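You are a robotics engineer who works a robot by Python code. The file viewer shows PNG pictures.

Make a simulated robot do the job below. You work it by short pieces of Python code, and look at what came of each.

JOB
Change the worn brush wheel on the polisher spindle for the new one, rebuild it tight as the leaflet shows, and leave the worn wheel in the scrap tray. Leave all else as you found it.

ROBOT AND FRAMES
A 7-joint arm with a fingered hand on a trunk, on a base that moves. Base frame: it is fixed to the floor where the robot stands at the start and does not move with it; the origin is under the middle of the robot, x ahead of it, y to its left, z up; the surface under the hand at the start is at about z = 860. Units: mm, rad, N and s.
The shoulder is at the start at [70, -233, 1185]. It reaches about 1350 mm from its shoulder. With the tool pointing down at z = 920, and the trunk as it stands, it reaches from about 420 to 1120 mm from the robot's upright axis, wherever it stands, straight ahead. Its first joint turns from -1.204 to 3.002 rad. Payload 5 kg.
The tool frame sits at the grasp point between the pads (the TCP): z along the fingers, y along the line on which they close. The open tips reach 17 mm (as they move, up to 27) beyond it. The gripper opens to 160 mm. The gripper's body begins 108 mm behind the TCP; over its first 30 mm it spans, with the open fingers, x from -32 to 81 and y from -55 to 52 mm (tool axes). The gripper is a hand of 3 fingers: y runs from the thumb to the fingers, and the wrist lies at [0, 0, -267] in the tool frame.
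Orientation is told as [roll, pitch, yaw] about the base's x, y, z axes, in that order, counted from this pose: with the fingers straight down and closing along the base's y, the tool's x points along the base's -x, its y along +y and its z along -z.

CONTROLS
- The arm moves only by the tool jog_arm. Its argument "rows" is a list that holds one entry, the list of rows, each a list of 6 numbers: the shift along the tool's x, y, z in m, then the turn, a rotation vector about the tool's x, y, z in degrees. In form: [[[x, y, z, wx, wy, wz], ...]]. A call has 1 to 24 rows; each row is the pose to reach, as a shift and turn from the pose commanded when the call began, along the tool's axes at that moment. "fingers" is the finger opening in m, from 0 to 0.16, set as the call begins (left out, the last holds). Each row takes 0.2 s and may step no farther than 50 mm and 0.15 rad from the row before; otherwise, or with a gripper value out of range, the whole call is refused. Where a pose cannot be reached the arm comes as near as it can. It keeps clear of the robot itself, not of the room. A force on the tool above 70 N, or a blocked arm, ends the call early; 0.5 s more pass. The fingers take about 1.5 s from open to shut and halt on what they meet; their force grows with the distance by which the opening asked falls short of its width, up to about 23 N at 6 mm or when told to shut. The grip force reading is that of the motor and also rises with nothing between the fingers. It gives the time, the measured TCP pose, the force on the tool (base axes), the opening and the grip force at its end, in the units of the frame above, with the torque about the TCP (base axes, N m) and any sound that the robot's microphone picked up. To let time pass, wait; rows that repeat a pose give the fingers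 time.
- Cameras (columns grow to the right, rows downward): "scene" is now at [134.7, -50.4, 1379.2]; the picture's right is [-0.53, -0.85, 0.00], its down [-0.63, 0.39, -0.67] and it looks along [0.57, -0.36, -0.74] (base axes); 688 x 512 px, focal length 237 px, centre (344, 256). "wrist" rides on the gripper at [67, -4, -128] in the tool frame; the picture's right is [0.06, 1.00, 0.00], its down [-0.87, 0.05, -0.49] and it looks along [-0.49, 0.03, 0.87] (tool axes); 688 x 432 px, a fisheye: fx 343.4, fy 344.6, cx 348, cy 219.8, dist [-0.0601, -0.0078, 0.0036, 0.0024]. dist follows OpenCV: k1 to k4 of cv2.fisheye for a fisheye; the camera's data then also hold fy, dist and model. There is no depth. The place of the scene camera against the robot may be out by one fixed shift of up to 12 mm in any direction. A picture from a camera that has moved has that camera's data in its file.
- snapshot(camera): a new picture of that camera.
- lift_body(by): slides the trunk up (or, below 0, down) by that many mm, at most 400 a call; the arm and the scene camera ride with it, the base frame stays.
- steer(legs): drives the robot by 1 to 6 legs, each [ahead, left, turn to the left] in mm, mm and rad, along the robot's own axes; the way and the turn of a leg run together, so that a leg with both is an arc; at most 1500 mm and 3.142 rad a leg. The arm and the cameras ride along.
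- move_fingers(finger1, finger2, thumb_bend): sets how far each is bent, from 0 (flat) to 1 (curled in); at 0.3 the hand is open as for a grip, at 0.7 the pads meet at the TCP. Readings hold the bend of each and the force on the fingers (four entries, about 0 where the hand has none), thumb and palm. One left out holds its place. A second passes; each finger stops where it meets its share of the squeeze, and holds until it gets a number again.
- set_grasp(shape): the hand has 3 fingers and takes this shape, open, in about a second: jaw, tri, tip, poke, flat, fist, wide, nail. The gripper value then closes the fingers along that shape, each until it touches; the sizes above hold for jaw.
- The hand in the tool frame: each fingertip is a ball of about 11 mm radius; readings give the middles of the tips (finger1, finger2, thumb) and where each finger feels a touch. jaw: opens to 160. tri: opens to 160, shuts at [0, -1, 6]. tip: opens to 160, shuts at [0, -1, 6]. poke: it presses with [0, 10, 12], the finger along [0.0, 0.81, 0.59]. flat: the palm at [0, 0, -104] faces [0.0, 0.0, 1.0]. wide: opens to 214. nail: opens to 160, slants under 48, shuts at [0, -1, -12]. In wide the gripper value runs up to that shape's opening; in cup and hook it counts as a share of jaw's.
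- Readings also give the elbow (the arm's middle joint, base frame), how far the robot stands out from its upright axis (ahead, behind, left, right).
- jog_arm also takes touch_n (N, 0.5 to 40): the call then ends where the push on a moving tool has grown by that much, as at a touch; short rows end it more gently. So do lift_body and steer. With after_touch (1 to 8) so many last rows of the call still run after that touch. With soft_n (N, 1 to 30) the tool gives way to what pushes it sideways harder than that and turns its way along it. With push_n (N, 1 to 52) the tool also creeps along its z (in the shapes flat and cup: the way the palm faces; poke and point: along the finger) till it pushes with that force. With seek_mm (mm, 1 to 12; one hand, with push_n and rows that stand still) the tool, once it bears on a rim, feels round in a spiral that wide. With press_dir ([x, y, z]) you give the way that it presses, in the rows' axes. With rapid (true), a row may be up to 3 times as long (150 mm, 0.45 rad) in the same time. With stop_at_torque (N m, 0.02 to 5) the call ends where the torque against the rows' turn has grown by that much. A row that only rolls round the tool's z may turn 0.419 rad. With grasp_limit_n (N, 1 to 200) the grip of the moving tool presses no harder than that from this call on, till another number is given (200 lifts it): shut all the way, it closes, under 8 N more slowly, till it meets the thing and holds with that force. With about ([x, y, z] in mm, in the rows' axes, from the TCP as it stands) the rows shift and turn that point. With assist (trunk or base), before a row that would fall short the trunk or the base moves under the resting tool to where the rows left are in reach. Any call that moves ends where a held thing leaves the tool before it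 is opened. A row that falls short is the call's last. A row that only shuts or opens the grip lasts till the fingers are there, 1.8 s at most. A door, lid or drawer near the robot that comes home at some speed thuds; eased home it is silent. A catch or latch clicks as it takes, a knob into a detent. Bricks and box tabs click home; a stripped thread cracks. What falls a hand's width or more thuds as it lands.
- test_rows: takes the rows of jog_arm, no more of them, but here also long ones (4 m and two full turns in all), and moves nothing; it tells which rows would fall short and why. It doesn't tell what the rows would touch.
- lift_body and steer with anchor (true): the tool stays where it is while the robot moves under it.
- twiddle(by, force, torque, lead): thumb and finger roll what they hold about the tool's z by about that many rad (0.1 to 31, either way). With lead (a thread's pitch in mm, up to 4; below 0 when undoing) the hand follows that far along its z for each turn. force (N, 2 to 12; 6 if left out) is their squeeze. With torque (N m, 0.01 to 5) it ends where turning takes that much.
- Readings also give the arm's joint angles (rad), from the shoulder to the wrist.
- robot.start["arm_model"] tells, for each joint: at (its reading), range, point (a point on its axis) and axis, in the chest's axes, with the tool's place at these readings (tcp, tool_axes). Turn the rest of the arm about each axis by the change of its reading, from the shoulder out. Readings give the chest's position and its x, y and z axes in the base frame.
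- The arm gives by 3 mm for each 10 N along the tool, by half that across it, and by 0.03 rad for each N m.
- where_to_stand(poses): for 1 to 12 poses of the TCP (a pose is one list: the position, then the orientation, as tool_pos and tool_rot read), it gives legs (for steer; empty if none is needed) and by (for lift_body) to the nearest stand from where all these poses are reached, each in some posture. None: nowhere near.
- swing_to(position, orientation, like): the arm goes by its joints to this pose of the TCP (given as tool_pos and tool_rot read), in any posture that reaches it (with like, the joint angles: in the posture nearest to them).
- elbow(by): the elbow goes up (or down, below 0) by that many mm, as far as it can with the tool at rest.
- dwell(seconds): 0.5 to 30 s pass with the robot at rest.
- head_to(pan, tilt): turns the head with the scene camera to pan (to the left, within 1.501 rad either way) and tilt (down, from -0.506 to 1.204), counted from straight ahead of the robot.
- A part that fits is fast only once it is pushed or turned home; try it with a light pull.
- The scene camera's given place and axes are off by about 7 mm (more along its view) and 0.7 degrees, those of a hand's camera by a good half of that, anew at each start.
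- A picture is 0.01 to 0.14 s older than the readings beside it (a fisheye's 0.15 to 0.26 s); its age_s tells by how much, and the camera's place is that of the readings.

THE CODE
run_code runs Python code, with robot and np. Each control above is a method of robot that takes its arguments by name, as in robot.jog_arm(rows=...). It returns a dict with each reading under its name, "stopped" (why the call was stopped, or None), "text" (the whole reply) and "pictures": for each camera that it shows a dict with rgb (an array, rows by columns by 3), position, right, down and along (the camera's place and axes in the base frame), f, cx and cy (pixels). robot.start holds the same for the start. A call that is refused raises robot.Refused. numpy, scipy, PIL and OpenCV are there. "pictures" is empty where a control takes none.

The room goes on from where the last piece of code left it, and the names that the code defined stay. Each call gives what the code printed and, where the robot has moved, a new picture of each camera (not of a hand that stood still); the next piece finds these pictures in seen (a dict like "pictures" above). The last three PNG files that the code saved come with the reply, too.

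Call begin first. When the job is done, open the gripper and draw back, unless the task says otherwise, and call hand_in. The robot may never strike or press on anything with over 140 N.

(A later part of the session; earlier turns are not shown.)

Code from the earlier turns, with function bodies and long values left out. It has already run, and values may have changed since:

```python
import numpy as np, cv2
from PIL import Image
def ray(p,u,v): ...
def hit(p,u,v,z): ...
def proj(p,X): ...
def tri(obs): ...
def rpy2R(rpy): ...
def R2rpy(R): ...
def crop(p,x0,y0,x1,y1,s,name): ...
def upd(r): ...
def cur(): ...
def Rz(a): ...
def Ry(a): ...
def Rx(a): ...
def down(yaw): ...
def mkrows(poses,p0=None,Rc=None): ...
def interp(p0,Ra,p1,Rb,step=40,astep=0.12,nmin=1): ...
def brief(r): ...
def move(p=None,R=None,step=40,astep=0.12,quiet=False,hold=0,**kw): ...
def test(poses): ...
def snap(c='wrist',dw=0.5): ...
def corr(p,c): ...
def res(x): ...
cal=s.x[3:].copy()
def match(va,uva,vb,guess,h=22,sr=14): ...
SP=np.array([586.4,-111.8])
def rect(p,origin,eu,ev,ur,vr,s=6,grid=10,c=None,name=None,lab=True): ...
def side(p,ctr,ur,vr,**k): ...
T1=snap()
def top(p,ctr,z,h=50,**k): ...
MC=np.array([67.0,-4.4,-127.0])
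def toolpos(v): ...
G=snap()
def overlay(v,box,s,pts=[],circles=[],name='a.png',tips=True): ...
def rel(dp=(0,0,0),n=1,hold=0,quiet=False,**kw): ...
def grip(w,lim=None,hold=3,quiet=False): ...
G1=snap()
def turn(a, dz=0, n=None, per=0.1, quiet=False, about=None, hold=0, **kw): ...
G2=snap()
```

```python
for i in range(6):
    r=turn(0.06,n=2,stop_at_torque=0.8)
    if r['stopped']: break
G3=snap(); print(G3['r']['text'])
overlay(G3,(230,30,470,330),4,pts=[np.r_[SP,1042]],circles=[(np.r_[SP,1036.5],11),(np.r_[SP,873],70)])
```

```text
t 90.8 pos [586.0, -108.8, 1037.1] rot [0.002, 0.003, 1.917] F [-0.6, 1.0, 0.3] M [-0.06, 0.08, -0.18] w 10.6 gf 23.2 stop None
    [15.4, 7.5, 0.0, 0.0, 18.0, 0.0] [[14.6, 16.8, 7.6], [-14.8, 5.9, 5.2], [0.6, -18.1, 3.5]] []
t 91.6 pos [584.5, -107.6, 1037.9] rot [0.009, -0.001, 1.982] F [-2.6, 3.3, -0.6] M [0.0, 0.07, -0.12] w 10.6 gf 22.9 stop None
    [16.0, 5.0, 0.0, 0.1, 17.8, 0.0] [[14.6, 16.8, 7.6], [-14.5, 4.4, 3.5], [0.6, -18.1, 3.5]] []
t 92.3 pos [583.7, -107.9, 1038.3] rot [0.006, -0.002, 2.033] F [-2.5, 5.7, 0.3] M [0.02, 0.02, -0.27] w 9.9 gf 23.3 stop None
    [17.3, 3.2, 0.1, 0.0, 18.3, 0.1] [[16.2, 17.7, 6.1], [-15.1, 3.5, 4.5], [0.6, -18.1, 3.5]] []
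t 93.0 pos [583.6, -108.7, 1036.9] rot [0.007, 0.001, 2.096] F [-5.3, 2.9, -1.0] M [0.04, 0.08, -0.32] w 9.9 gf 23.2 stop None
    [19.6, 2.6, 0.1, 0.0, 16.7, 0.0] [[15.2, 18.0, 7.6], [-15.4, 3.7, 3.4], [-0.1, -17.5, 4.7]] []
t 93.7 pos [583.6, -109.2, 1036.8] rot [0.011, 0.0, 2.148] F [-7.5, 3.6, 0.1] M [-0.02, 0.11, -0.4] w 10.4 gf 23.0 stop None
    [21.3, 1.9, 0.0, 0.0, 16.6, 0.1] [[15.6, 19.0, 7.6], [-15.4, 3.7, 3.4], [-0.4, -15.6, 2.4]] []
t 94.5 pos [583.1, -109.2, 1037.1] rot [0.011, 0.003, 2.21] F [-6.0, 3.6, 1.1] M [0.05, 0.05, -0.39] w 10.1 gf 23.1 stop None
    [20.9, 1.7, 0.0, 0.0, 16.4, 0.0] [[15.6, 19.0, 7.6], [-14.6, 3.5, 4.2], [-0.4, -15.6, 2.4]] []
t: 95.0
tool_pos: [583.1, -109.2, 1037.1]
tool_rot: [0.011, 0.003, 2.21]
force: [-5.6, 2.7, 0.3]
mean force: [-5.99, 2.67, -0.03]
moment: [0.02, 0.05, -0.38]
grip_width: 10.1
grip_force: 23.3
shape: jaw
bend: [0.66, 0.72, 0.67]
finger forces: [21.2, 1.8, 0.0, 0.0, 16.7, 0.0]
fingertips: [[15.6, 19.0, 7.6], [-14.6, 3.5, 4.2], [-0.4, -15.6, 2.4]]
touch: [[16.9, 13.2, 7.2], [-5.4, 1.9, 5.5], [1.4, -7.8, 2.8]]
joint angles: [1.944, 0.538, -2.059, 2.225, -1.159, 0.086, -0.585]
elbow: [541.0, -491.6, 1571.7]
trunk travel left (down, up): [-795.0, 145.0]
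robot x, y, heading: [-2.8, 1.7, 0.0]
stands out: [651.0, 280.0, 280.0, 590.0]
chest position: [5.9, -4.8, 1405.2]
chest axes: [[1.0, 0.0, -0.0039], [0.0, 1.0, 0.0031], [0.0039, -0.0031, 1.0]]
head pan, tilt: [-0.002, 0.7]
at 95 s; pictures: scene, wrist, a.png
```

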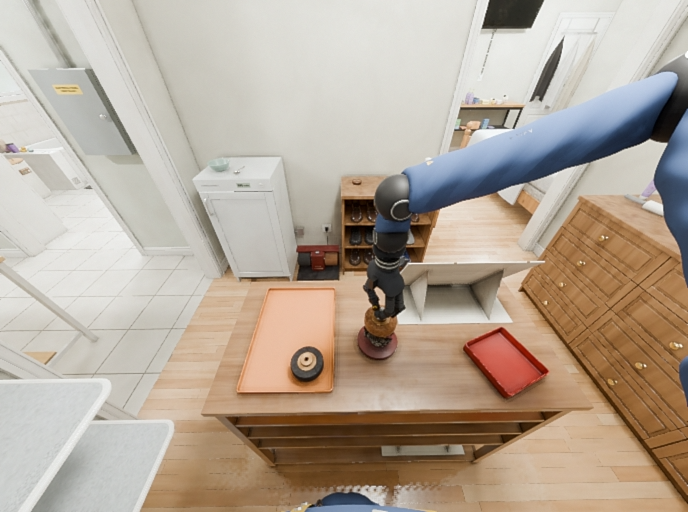

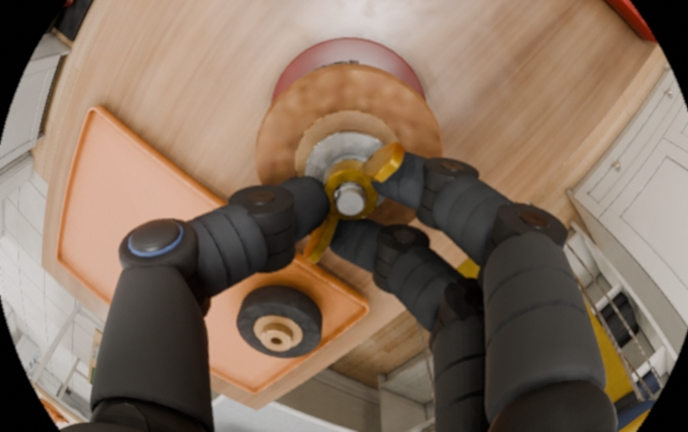

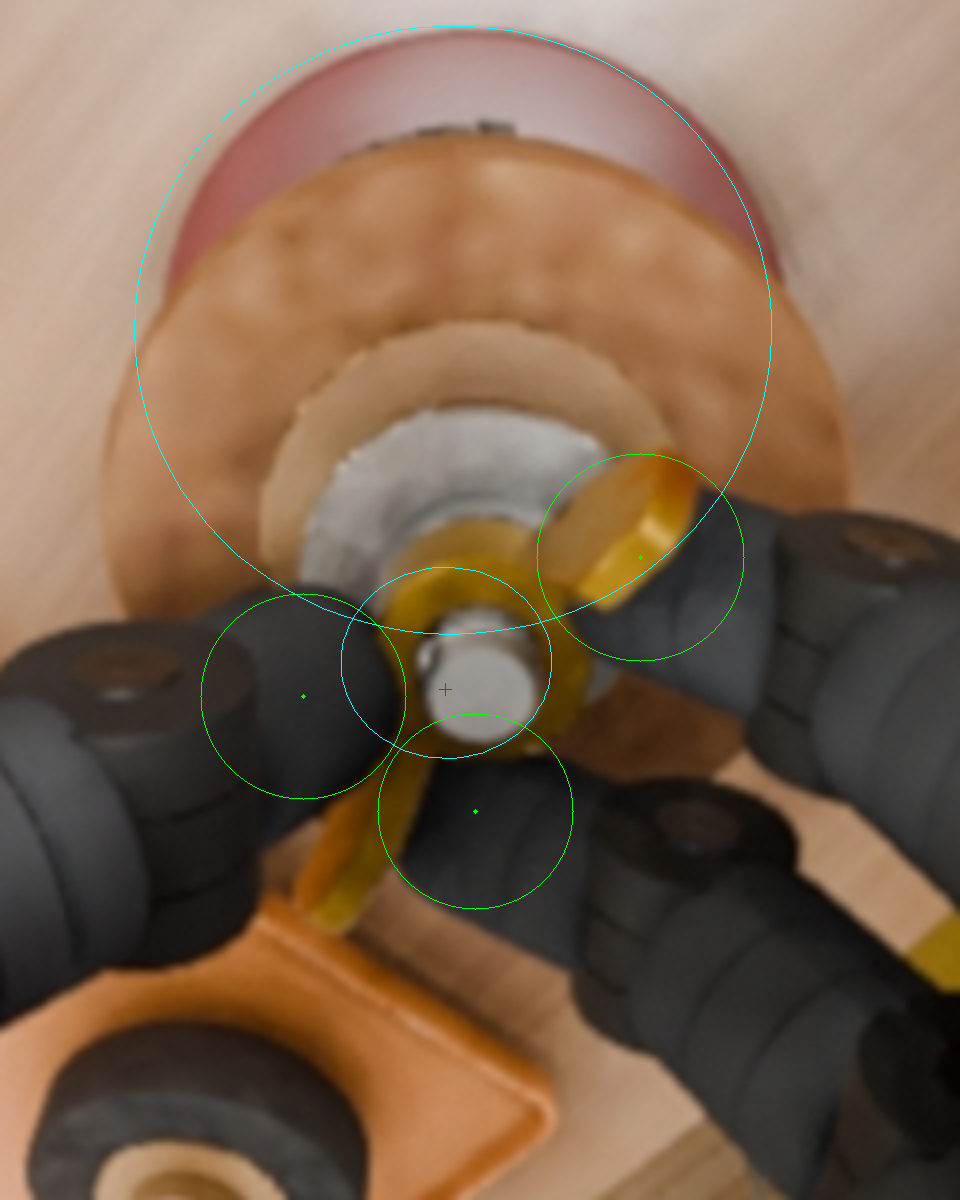

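```python
ims=[rect(v,[586.4,-111.8,873],[0,-1,0],[1,0,0],(-300,100),(-200,150),s=1.6,grid=50) for v in (G1,G2,G3)]
Image.fromarray(np.hstack(ims)).save('a.png')
ims=[top(v,SP,1050,40,s=7) for v in (G1,G2,G3)]
Image.fromarray(np.hstack(ims)).save('b.png')
for v in (G,G1,G2,G3): print(v['tp'],v['position']-v['tR']@MC, (v['tR'].T@np.stack([v['right'],v['down'],v['along']],1))[:,2])
```

```text
[ 586.2 -112.2 1040.6] [ 587.206 -110.35  1040.19 ] [-0.49   0.031  0.871]
[ 586.1 -110.3 1037.3] [ 586.773 -110.651 1038.79 ] [-0.49   0.033  0.871]
[ 586.2 -109.2 1037.3] [ 586.896 -108.034 1039.5  ] [-0.49   0.03   0.871]
[ 583.1 -109.2 1037.1] [ 583.306 -108.892 1038.856] [-0.492  0.03   0.87 ]
at 95 s; pictures: a.png, b.png
```

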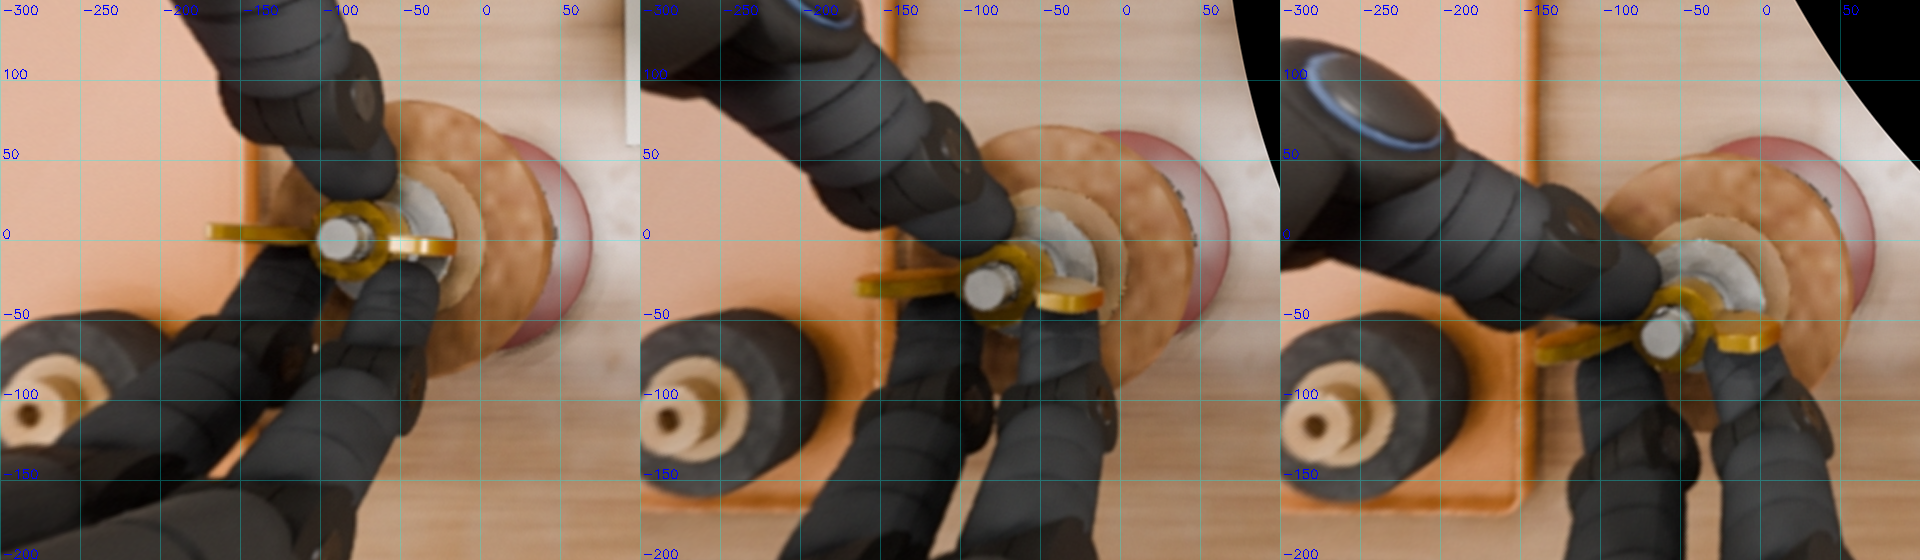

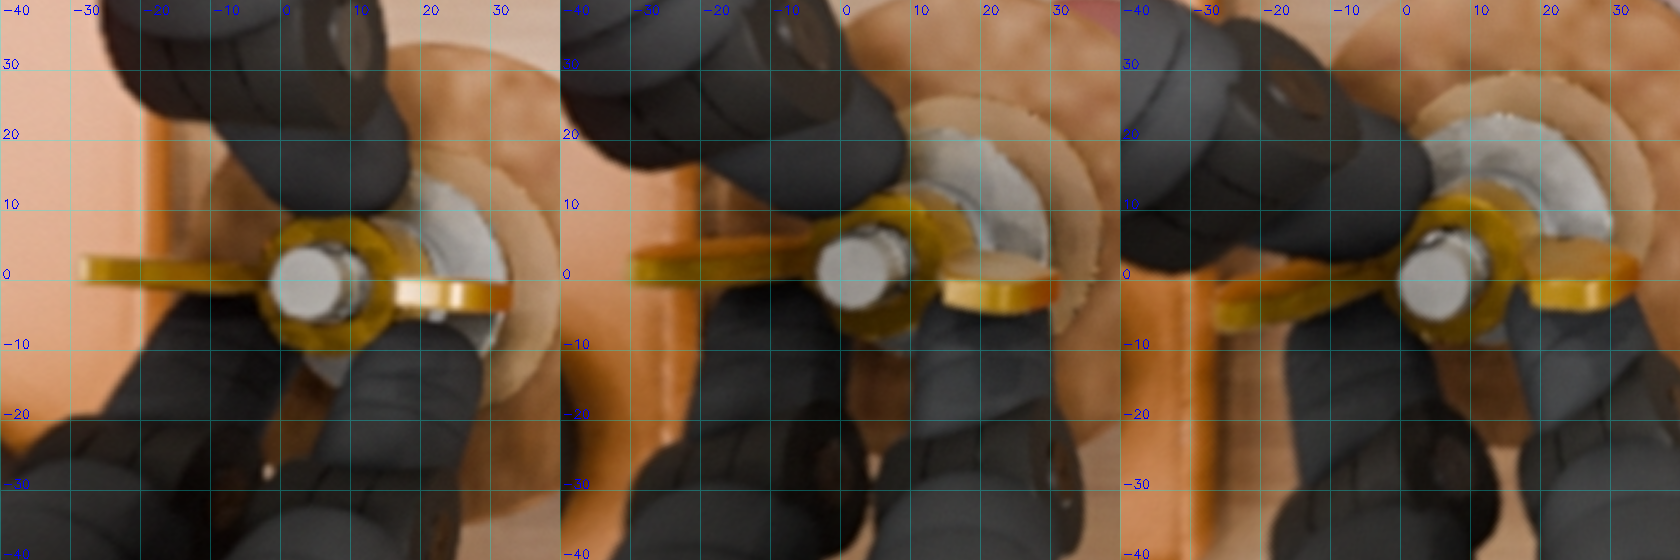

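```python
r=turn(-0.15,n=3)
r=grip(50)
r=rel((0,0,60),n=3)
r=move(np.r_[SP,1098],down(1.6),fingers=0.07)
T2=snap()
r=move([560,-60,1130],down(0))
T3=snap()
ims=[rect(v,[586.4,-111.8,873],[0,-1,0],[1,0,0],(-160,100),(-100,120),s=3.5,grid=20) for v in (T1,T2)]
Image.fromarray(np.hstack(ims)).save('a.png')
ims=[top(v,SP,1043,40,s=9) for v in (T1,T2)]
Image.fromarray(np.hstack(ims)).save('b.png')
```

```text
t 96.1 pos [584.0, -109.0, 1038.3] rot [0.007, -0.001, 2.077] F [-5.6, 3.1, 0.1] M [0.01, 0.03, 0.09] w 9.3 gf 22.8 stop None
    [21.2, 4.6, 0.0, 0.0, 18.6, 0.0] [[15.3, 18.3, 6.6], [-14.8, 6.1, 5.9], [-0.4, -15.6, 2.4]] []
t 98.7 pos [583.9, -109.3, 1038.0] rot [0.005, 0.002, 2.076] F [-0.3, 0.0, -0.7] M [-0.03, -0.04, 0.02] w 50.1 gf 0.0 stop None
    [0.0, 0.1, 0.0, 0.0, 0.1, 0.0] [[14.7, 36.8, 6.3], [-14.8, 36.2, 6.6], [0.2, -35.7, 4.3]] [-0.95, 0.77, -0.02]
t 99.8 pos [585.6, -109.8, 1098.5] rot [0.005, 0.002, 2.076] F [-0.7, -0.7, -0.9] M [-0.01, -0.02, 0.02] w 50.1 gf 0.0 stop None
t 101.0 pos [586.2, -113.7, 1098.3] rot [0.0, 0.0, 1.594] F [-0.1, -0.1, -0.5] M [0.01, 0.01, 0.01] w 69.3 gf 0.0 stop None
t 104.8 pos [559.9, -55.9, 1130.4] rot [0.002, 0.001, -0.004] F [0.0, 0.4, 0.1] M [0.01, 0.0, -0.01] w 69.4 gf 0.1 stop None
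at 105 s; pictures: scene, wrist, a.png, b.png
```

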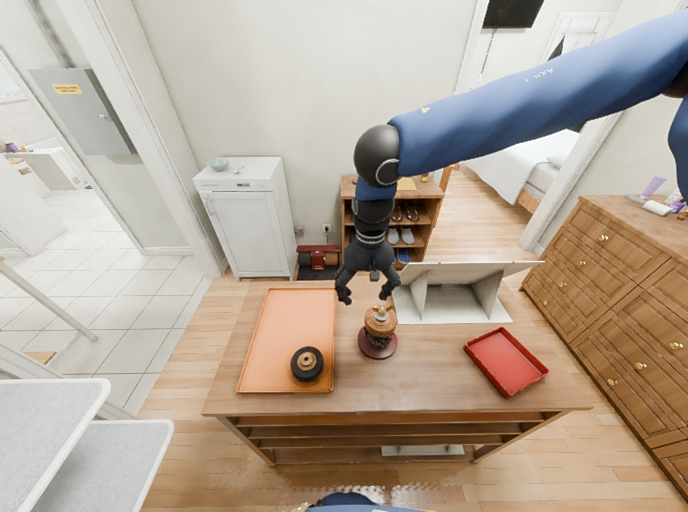

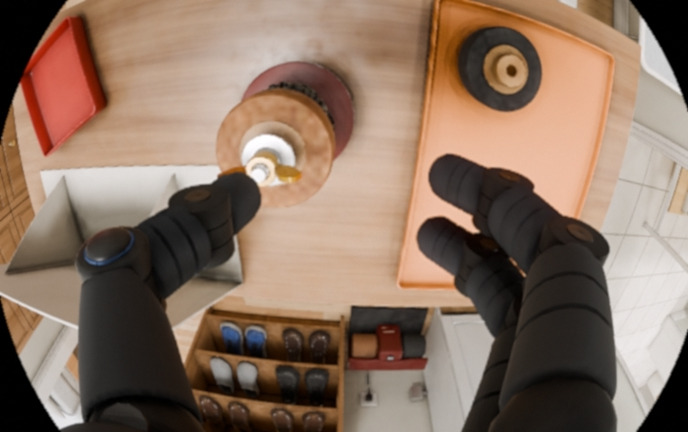

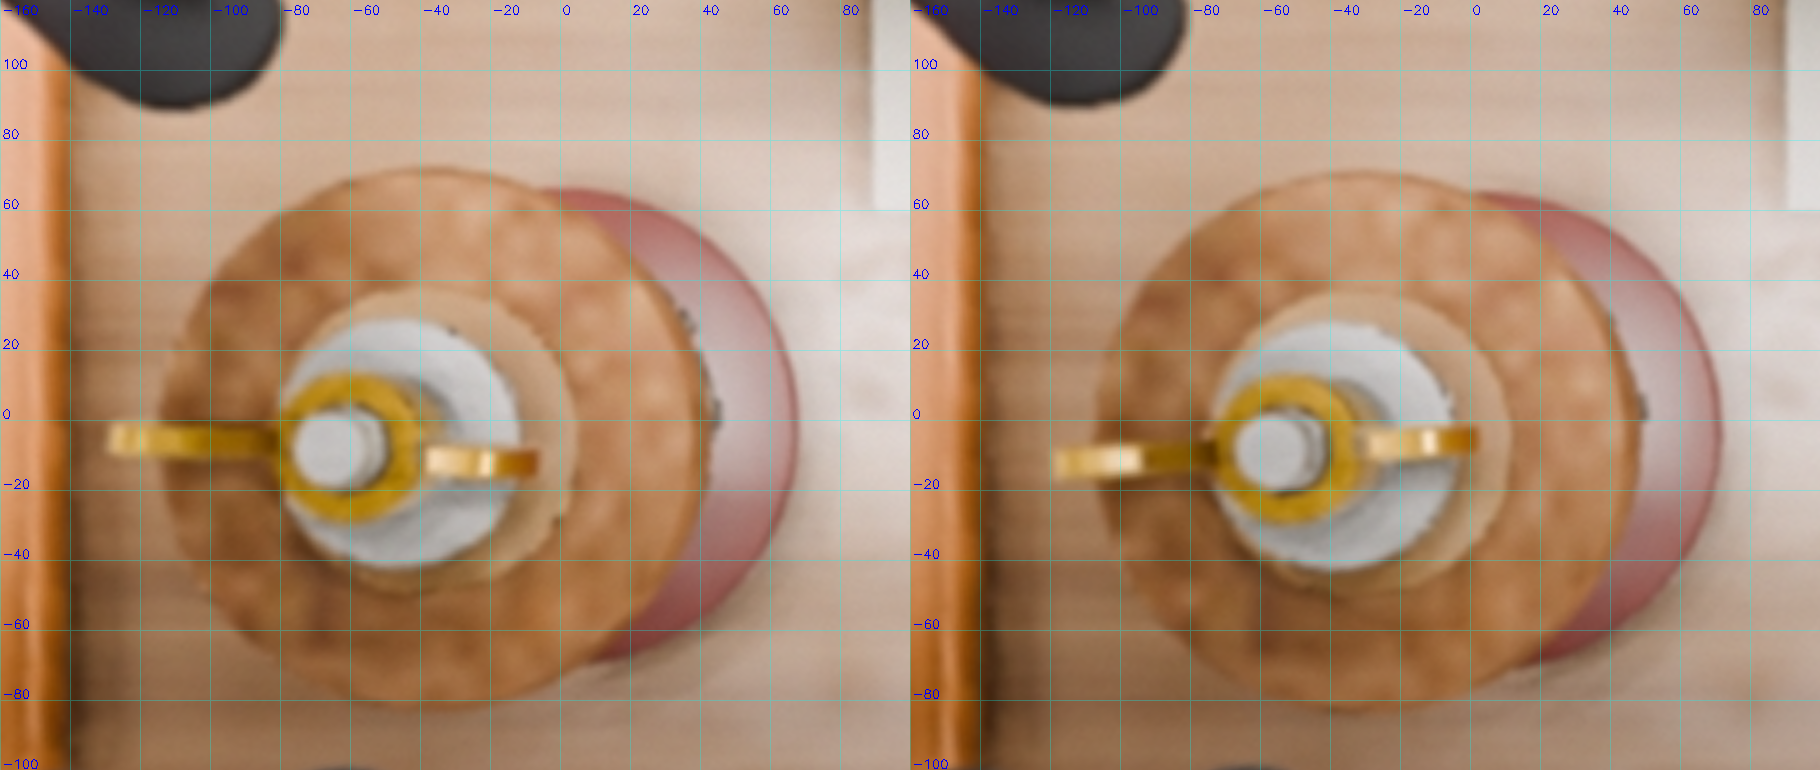

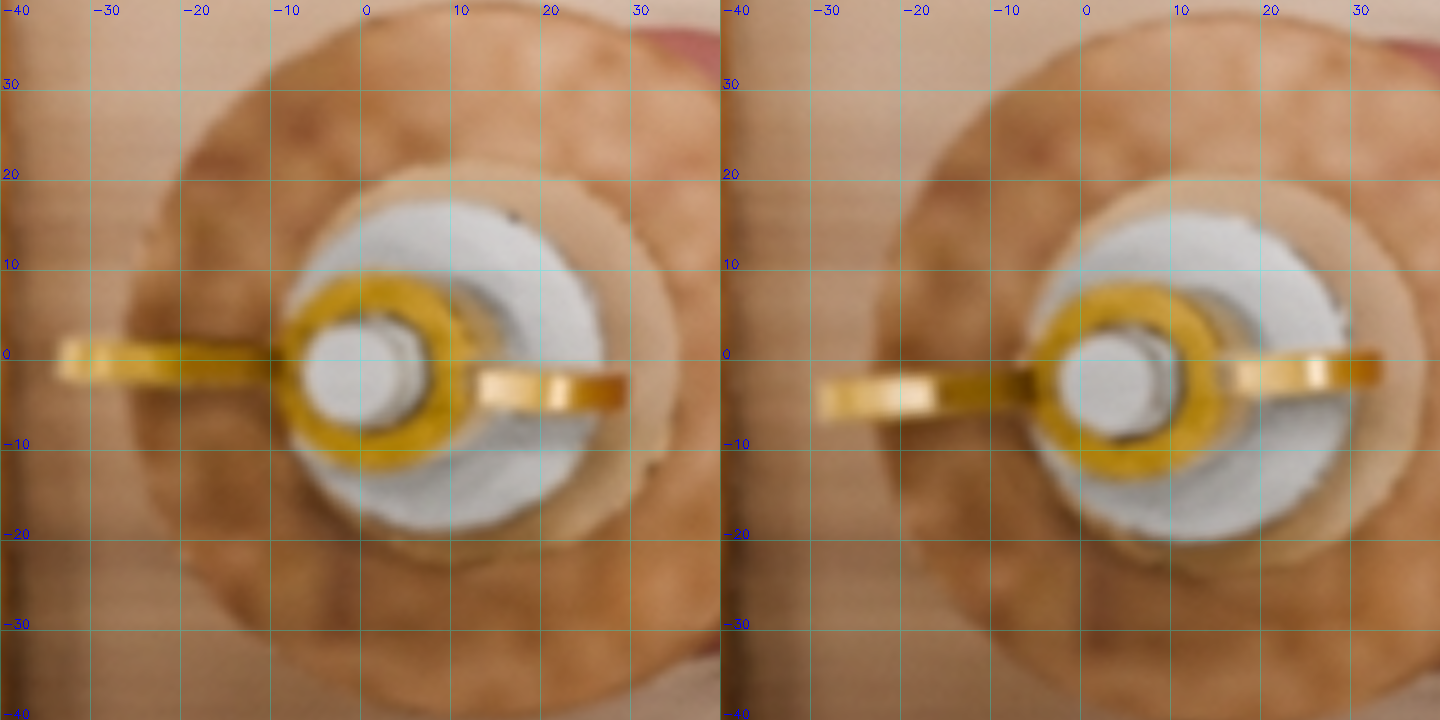

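```python
SP=np.array([584.7,-115.3])
def over(ctr,yaw,z,off=(0,0)):
    R=down(yaw); return np.r_[ctr,z]-R@np.array([off[0],off[1],0]),R
r=move(*over(SP,2.36,1100,(7.5,0)),fingers=0.045)
T4=snap()
r=move(*over(SP,2.36,1049,(7.5,0)),step=10,touch_n=4)
G4=snap()
top(T4,SP,1043,40,s=9,name='b.png')
overlay(G4,(230,90,470,330),4,pts=[np.r_[SP,1043]],circles=[(np.r_[SP,1037],11)])
print(toolpos(G4), G4['tR'].T@(np.r_[SP,1043]-toolpos(G4)))
```

```text
t 109.7 pos [579.5, -110.4, 1100.4] rot [0.002, -0.001, 2.367] F [1.2, -0.6, 0.1] M [0.01, -0.01, -0.03] w 44.3 gf 0.0 stop None
t 112.7 pos [579.3, -109.9, 1048.9] rot [0.002, -0.001, 2.363] F [0.2, -0.8, -0.6] M [0.02, -0.03, -0.01] w 44.3 gf 0.1 stop None
[ 579.662 -110.675 1048.471] [ 6.829 -0.256  5.477]
at 113 s; pictures: scene, wrist, b.png, a.png
```

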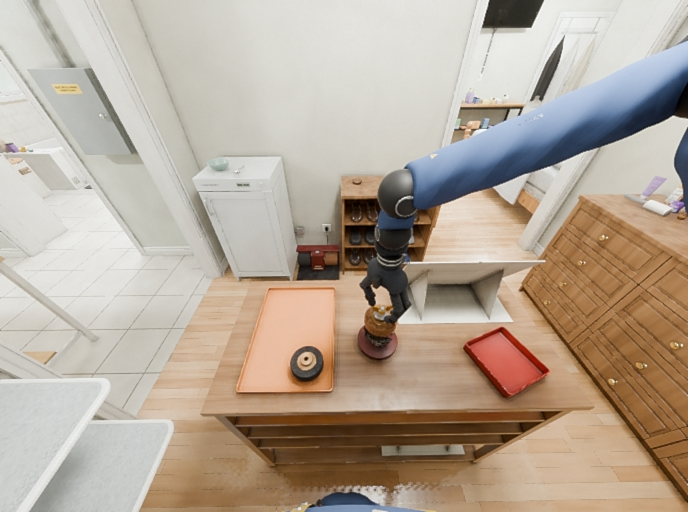

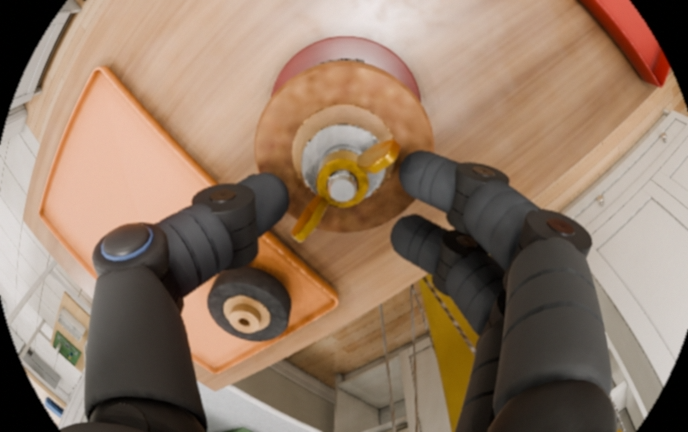

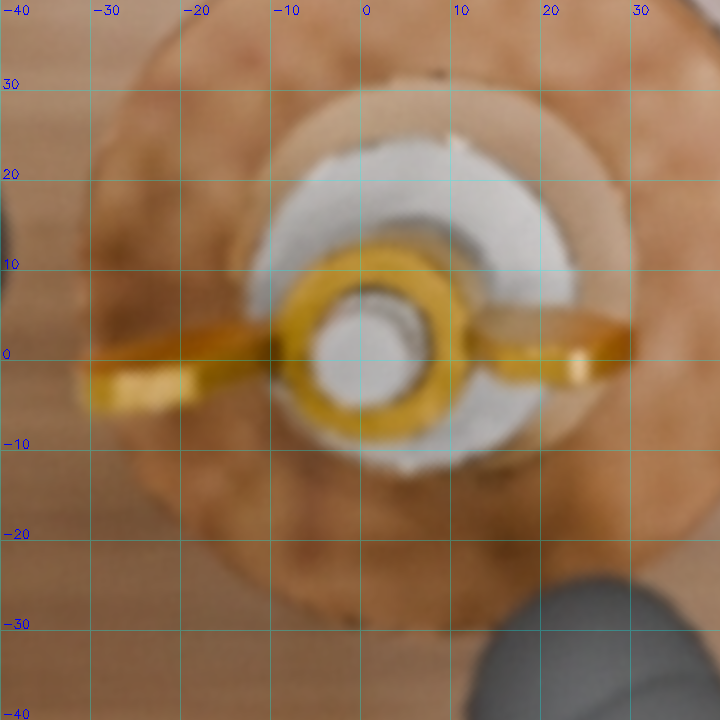

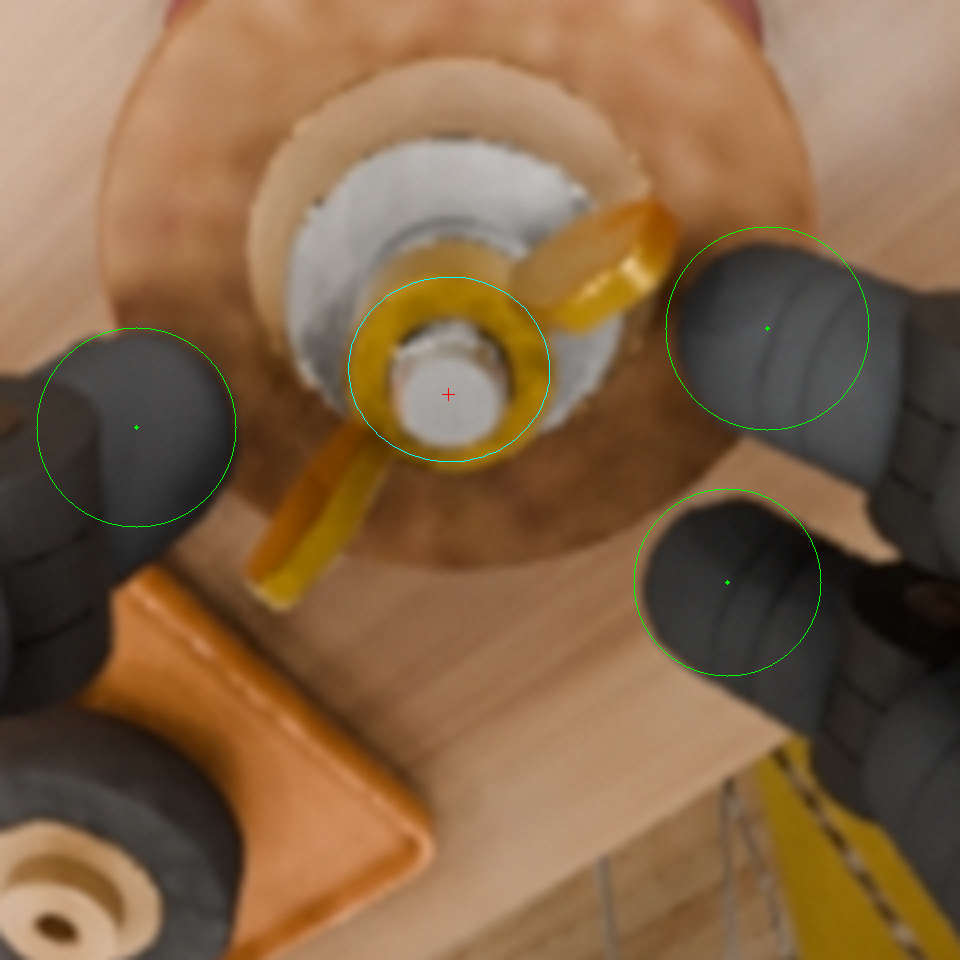

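```python
def wr(r):
    R=rpy2R(r['tool_rot']); F=np.array(r.get('mean force',r['force'])); M=np.array(r['moment'])
    ax=np.r_[SP,r['tool_pos'][2]]-np.array(r['tool_pos'])
    Tz=M[2]-np.cross(ax/1000,F)[2]
    print('  yaw %.3f z %.1f Ftool'%(r['tool_rot'][2],r['tool_pos'][2]),(R.T@F).round(1),'Taxis %.2f'%Tz,'ff',r['finger forces'],'tips',r['fingertips'],'stop',r['stopped'])
r=grip(0,14,hold=4); r=upd(robot.dwell(seconds=1)); wr(r); print(r.get('touch'))
G5=snap()
overlay(G5,(230,90,470,330),4,pts=[np.r_[SP,1043]],circles=[(np.r_[SP,1037],11)])
```

```text
t 115.3 pos [579.6, -110.2, 1048.9] rot [0.002, 0.001, 2.363] F [0.6, 0.3, -0.5] M [0.0, 0.02, -0.12] w 18.9 gf 6.8 stop None
    [1.8, 0.1, 0.1, 0.0, 2.0, 0.0] [[15.3, 23.0, 5.9], [-15.3, 8.1, 4.9], [-0.1, -22.7, 3.2]] [-0.03, -0.13, 0.11]
  yaw 2.357 z 1048.1 Ftool [ 0.3 -1.6  0. ] Taxis -0.28 ff [6.9, 0.1, 0.0, 0.0, 9.3, 0.0] tips [[14.7, 22.1, 6.4], [-15.2, 0.0, 1.9], [-0.5, -19.8, 4.5]] stop None
[[20.9, 15.9, 6.4], None, [-5.3, -12.4, 4.8]]
at 117 s; pictures: scene, wrist, a.png
```

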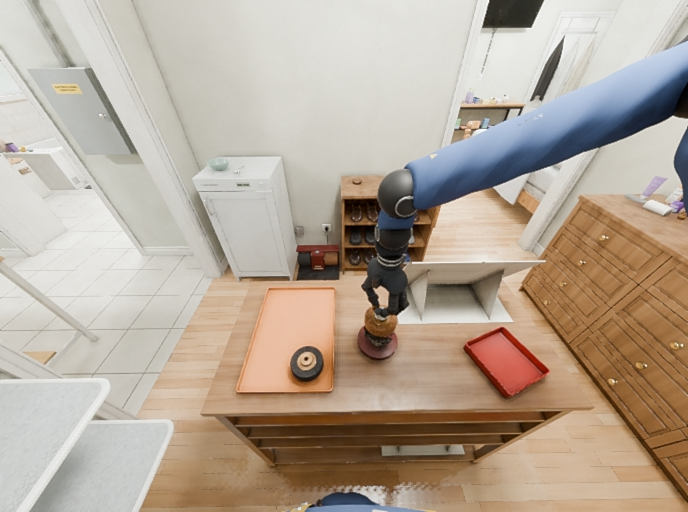

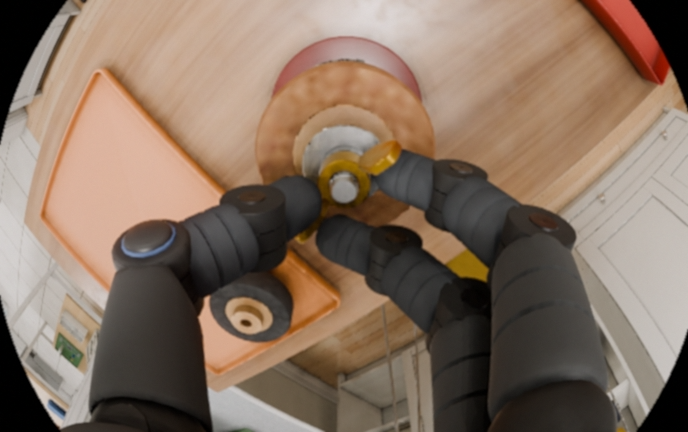

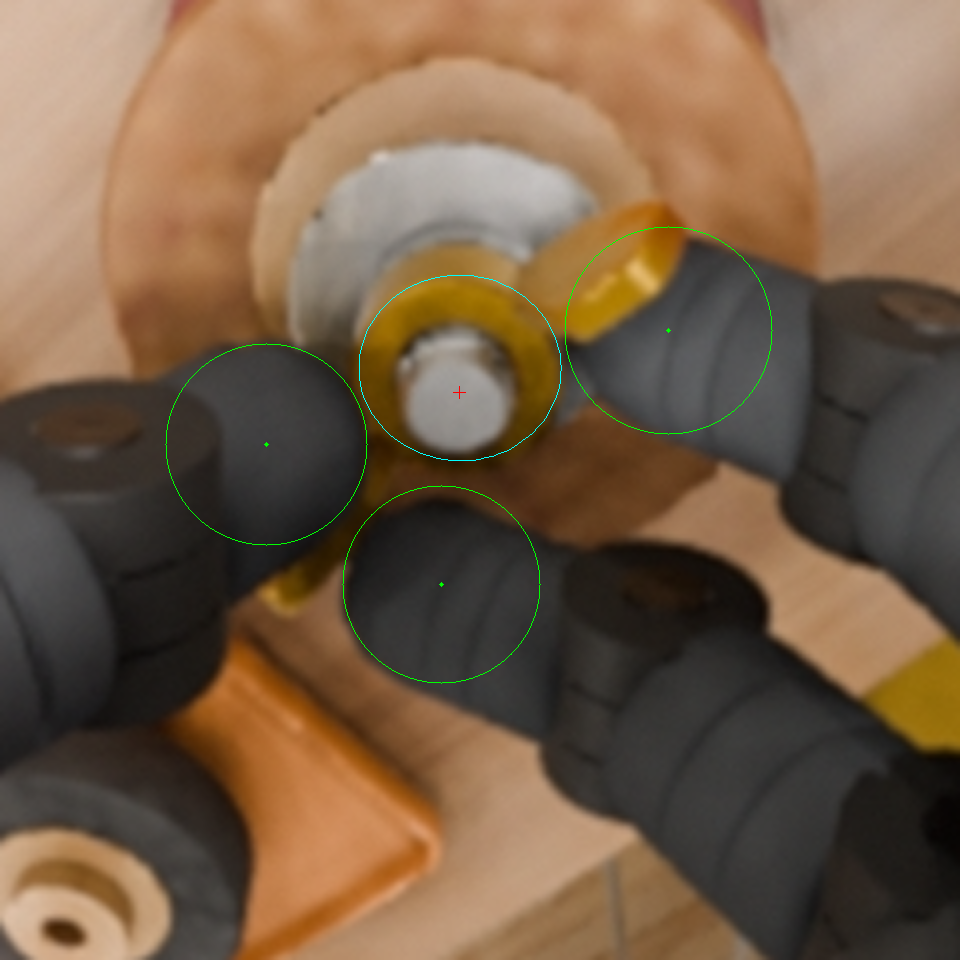

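```python
def rd(t=0.5):
    r=upd(robot.dwell(seconds=t)); wr(r); return r
rel((0,0,-2),quiet=True); rd()
rel((0,0,-2),quiet=True); rd()
grip(0,18,quiet=True); rd()
rel((0,0,-2),quiet=True); r=rd(); print(r.get('touch'))
```

```text
yaw 2.355 z 1048.0 Ftool [ 1.4 -3.1  0.2] Taxis -0.30 ff [6.6, 0.0, 0.0, 0.0, 9.8, 0.0] tips [[14.7, 22.1, 6.4], [-15.2, 0.0, 1.9], [-0.5, -19.8, 4.5]] stop None
  yaw 2.353 z 1047.4 Ftool [ 0.4 -3.5 -6.1] Taxis -0.38 ff [8.5, 0.1, 0.0, 0.0, 10.9, 0.1] tips [[14.7, 22.1, 6.4], [-15.2, 0.0, 1.9], [0.5, -19.4, 3.0]] stop None
  yaw 2.353 z 1047.0 Ftool [ 0.3 -3.4 -4.5] Taxis -0.37 ff [9.0, 1.4, 0.1, 0.0, 13.5, 0.0] tips [[15.0, 21.0, 5.5], [-15.3, -2.0, 1.9], [0.1, -19.5, 3.1]] stop None
  yaw 2.353 z 1045.5 Ftool [ 1.3 -1.5 -8.1] Taxis -0.32 ff [9.2, 2.7, 0.0, 0.0, 14.3, 0.0] tips [[15.0, 21.0, 5.5], [-15.5, -2.1, 1.6], [-0.3, -17.2, 2.8]] stop None
[[20.0, 15.6, 4.9], [-10.1, -8.1, 1.1], [-5.0, -10.6, 3.7]]
at 121 s; pictures: scene, wrist
```

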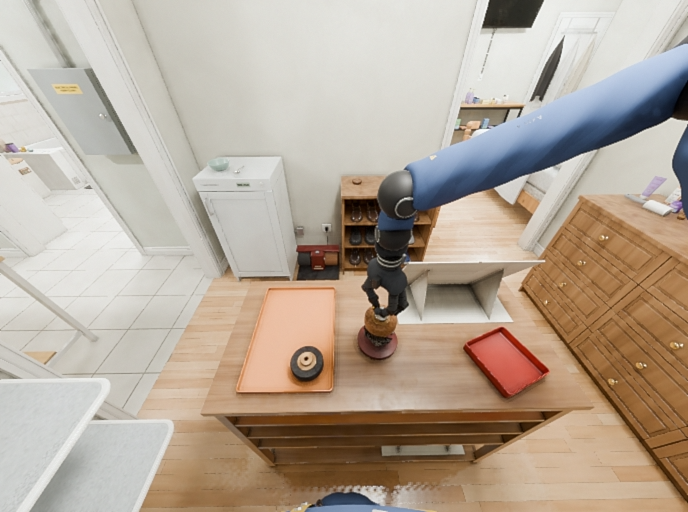

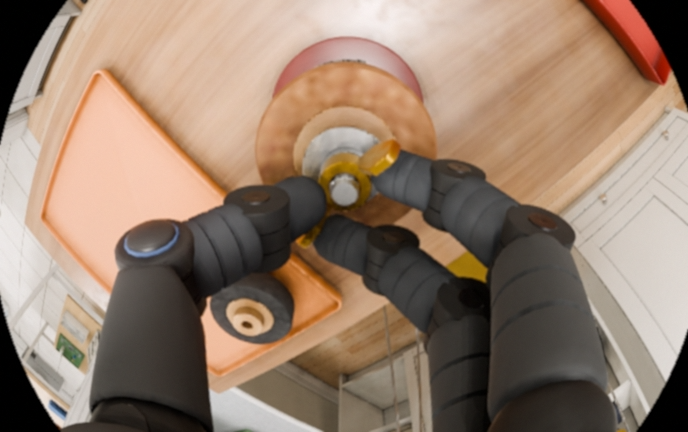

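```python
grip(0,200,quiet=True); rd()
AB=(7,0,0)
turn(0.03,dz=-2,about=AB,quiet=True); rd()
turn(0.03,dz=-2,about=AB,quiet=True); rd()
for i in range(3):
    turn(0.04,about=AB,quiet=True); r=rd()
print(r['text'])
G6=snap()
Image.fromarray(np.hstack([top(v,SP,1043,60,s=6) for v in (G4,G6)])).save('a.png')
```

```text
yaw 2.353 z 1045.7 Ftool [ 0.9 -1.7 -6.9] Taxis -0.29 ff [10.4, 5.6, 0.0, 0.1, 17.4, 0.0] tips [[15.1, 20.1, 5.1], [-15.5, -2.1, 1.6], [0.3, -17.1, 2.7]] stop None
  yaw 2.380 z 1045.1 Ftool [  0.9  -0.5 -12.4] Taxis -0.28 ff [10.3, 7.5, 0.0, 0.0, 18.9, 0.0] tips [[14.4, 18.9, 4.9], [-15.5, -2.1, 1.6], [0.3, -17.1, 2.7]] stop None
  yaw 2.414 z 1044.7 Ftool [ -1.3   2.4 -14.7] Taxis -0.22 ff [11.3, 9.3, 0.0, 0.0, 19.2, 0.0] tips [[14.4, 18.9, 4.9], [-15.5, -2.1, 1.6], [0.0, -17.9, 2.0]] stop None
  yaw 2.450 z 1044.6 Ftool [  0.7   1.7 -14.6] Taxis -0.18 ff [10.0, 9.4, 0.0, 0.1, 19.3, 0.0] tips [[14.4, 18.9, 4.9], [-15.5, -2.1, 1.6], [0.0, -17.9, 2.0]] stop None
  yaw 2.493 z 1042.6 Ftool [ -1.    2.6 -16.7] Taxis -0.21 ff [10.8, 10.3, 0.0, 0.1, 19.9, 0.0] tips [[15.2, 17.5, 4.5], [-15.5, -2.1, 1.6], [-0.3, -16.3, 2.2]] stop None
  yaw 2.539 z 1043.1 Ftool [ -1.6   1.5 -16.1] Taxis -0.13 ff [10.9, 9.8, 0.0, 0.1, 20.3, 0.1] tips [[15.0, 18.5, 5.6], [-15.1, -0.1, 2.1], [-0.1, -14.6, 1.5]] stop None
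t: 127.7
tool_pos: [579.2, -110.0, 1043.1]
tool_rot: [-0.006, 0.004, 2.539]
force: [-1.3, -0.9, 15.4]
mean force: [-2.31, -0.39, 16.08]
moment: [0.04, -0.06, -0.14]
grip_width: 14.7
grip_force: 22.8
shape: jaw
bend: [0.67, 0.74, 0.66]
finger forces: [10.9, 9.8, 0.0, 0.1, 20.3, 0.1]
fingertips: [[15.0, 18.5, 5.6], [-15.1, -0.1, 2.1], [-0.1, -14.6, 1.5]]
touch: [[17.2, 12.5, 5.1], [-11.0, -6.8, 1.5], [-2.8, -7.3, 3.0]]
joint angles: [2.012, 0.522, -2.129, 2.25, -1.086, 0.091, -0.894]
elbow: [534.8, -483.5, 1601.4]
trunk travel left (down, up): [-794.0, 146.0]
robot x, y, heading: [-2.8, 1.7, 0.0]
stands out: [660.0, 280.0, 280.0, 585.0]
chest position: [4.1, -4.7, 1402.4]
chest axes: [[1.0, 0.0001, -0.0032], [-0.0001, 1.0, 0.0031], [0.0032, -0.0031, 1.0]]
head pan, tilt: [-0.002, 0.7]
at 128 s; pictures: scene, wrist, a.png
```

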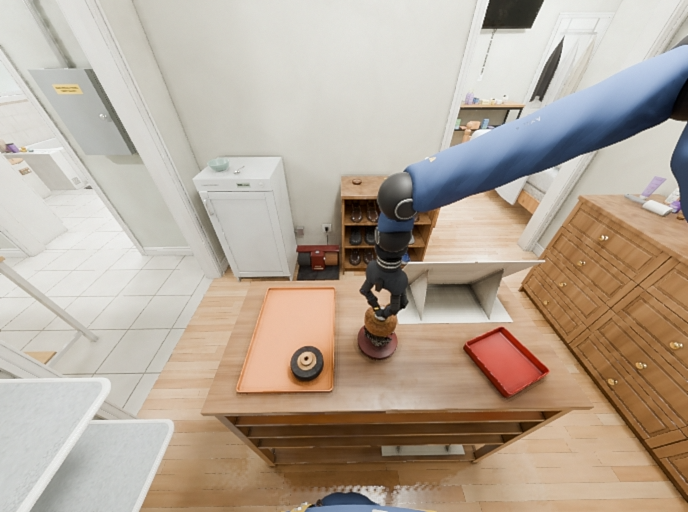

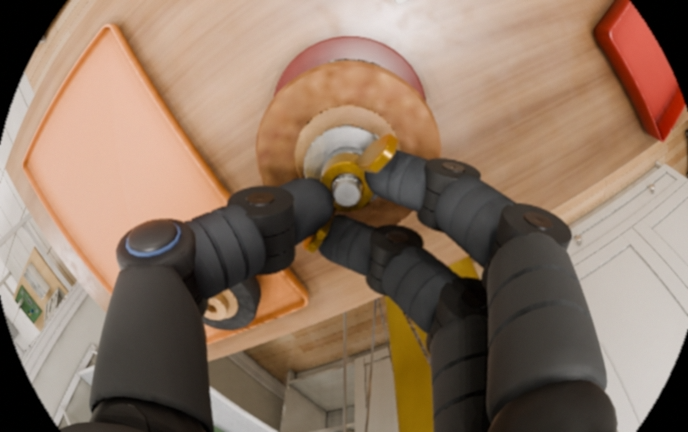

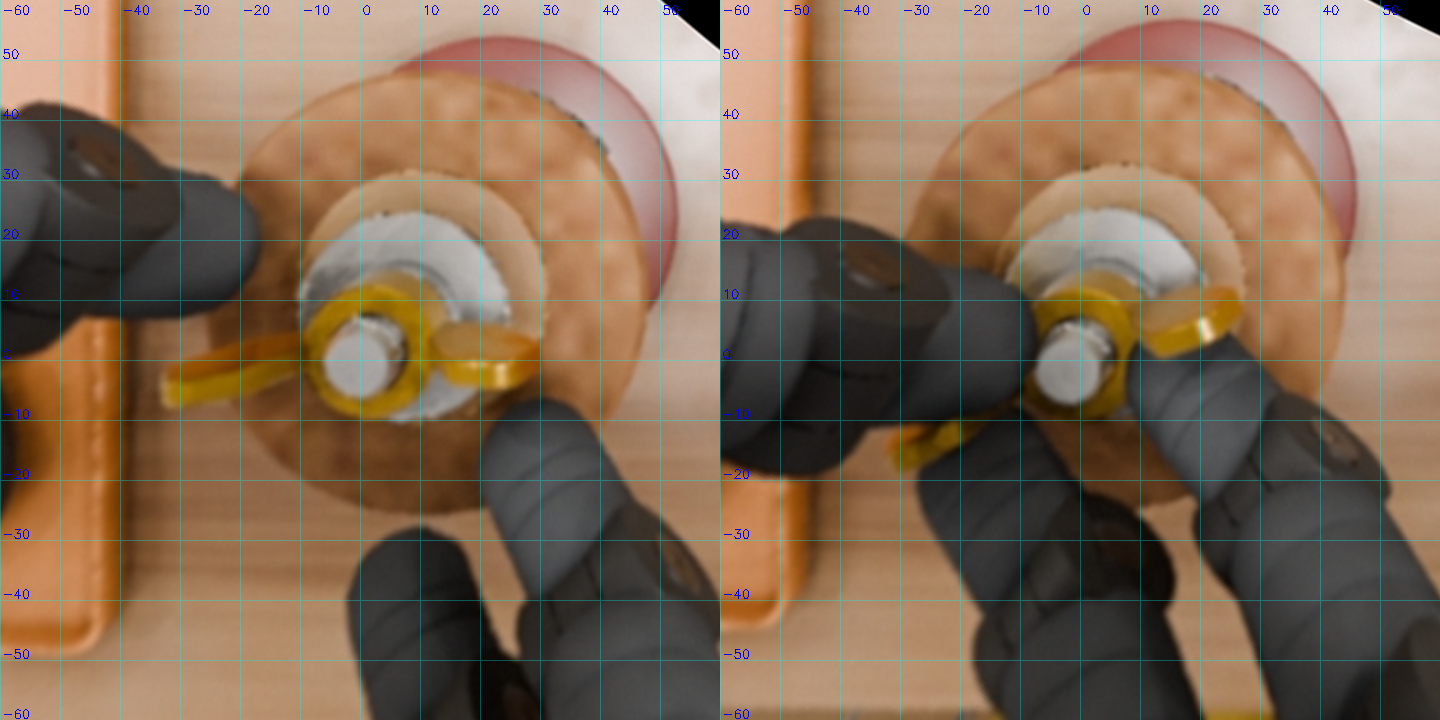

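```python
turn(0.15,dz=2,about=AB,quiet=True); rd()
turn(0.15,dz=3,about=AB,quiet=True); rd()
turn(0.2,dz=3,about=AB,quiet=True); rd()
turn(0.2,dz=0,about=AB,quiet=True); r=rd()
grip(50)
rel((0,0,50),n=2)
T5=snap()
Image.fromarray(np.hstack([top(v,SP,1043,60,s=6) for v in (T4,T5)])).save('a.png')
```

```text
yaw 2.690 z 1044.2 Ftool [-2.9  0.6 -8.4] Taxis -0.07 ff [9.5, 9.8, 0.1, 0.0, 19.0, 0.0] tips [[15.0, 18.5, 5.6], [-15.1, -0.1, 2.1], [-0.1, -14.6, 1.5]] stop None
  yaw 2.838 z 1044.4 Ftool [-1.9 -0.6 -3.9] Taxis -0.02 ff [8.4, 9.0, 0.0, 0.0, 17.2, 0.0] tips [[15.5, 17.1, 4.9], [-15.1, -0.1, 2.1], [0.5, -16.6, 3.7]] stop None
  yaw 3.035 z 1045.9 Ftool [-2.2 -0.9  0.3] Taxis -0.05 ff [7.7, 9.7, 0.0, 0.0, 17.1, 0.0] tips [[15.2, 15.1, 5.6], [-15.4, -0.6, 3.0], [0.5, -16.6, 3.7]] stop None
  yaw -3.048 z 1046.1 Ftool [-5.2 -1.6  0. ] Taxis -0.01 ff [8.3, 10.9, 0.0, 0.1, 19.4, 0.0] tips [[15.2, 15.1, 5.6], [-15.1, -1.3, 2.3], [0.5, -16.6, 3.7]] stop None
t 135.8 pos [577.4, -115.7, 1046.1] rot [-0.003, 0.004, -3.048] F [0.4, 0.7, 0.1] M [0.03, -0.02, 0.0] w 50.6 gf 0.0 stop None
    [0.0, 0.0, 0.0, 0.1, 0.0, 0.0] [[14.7, 35.9, 5.6], [-16.1, 34.6, 6.4], [0.3, -37.1, 5.1]] [-0.92, -0.09, -0.01]
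t 136.7 pos [577.2, -115.6, 1097.1] rot [-0.002, 0.006, -3.046] F [-1.6, 0.8, -0.3] M [-0.04, 0.01, 0.01] w 50.6 gf 0.2 stop None
at 137 s; pictures: scene, wrist, a.png
```

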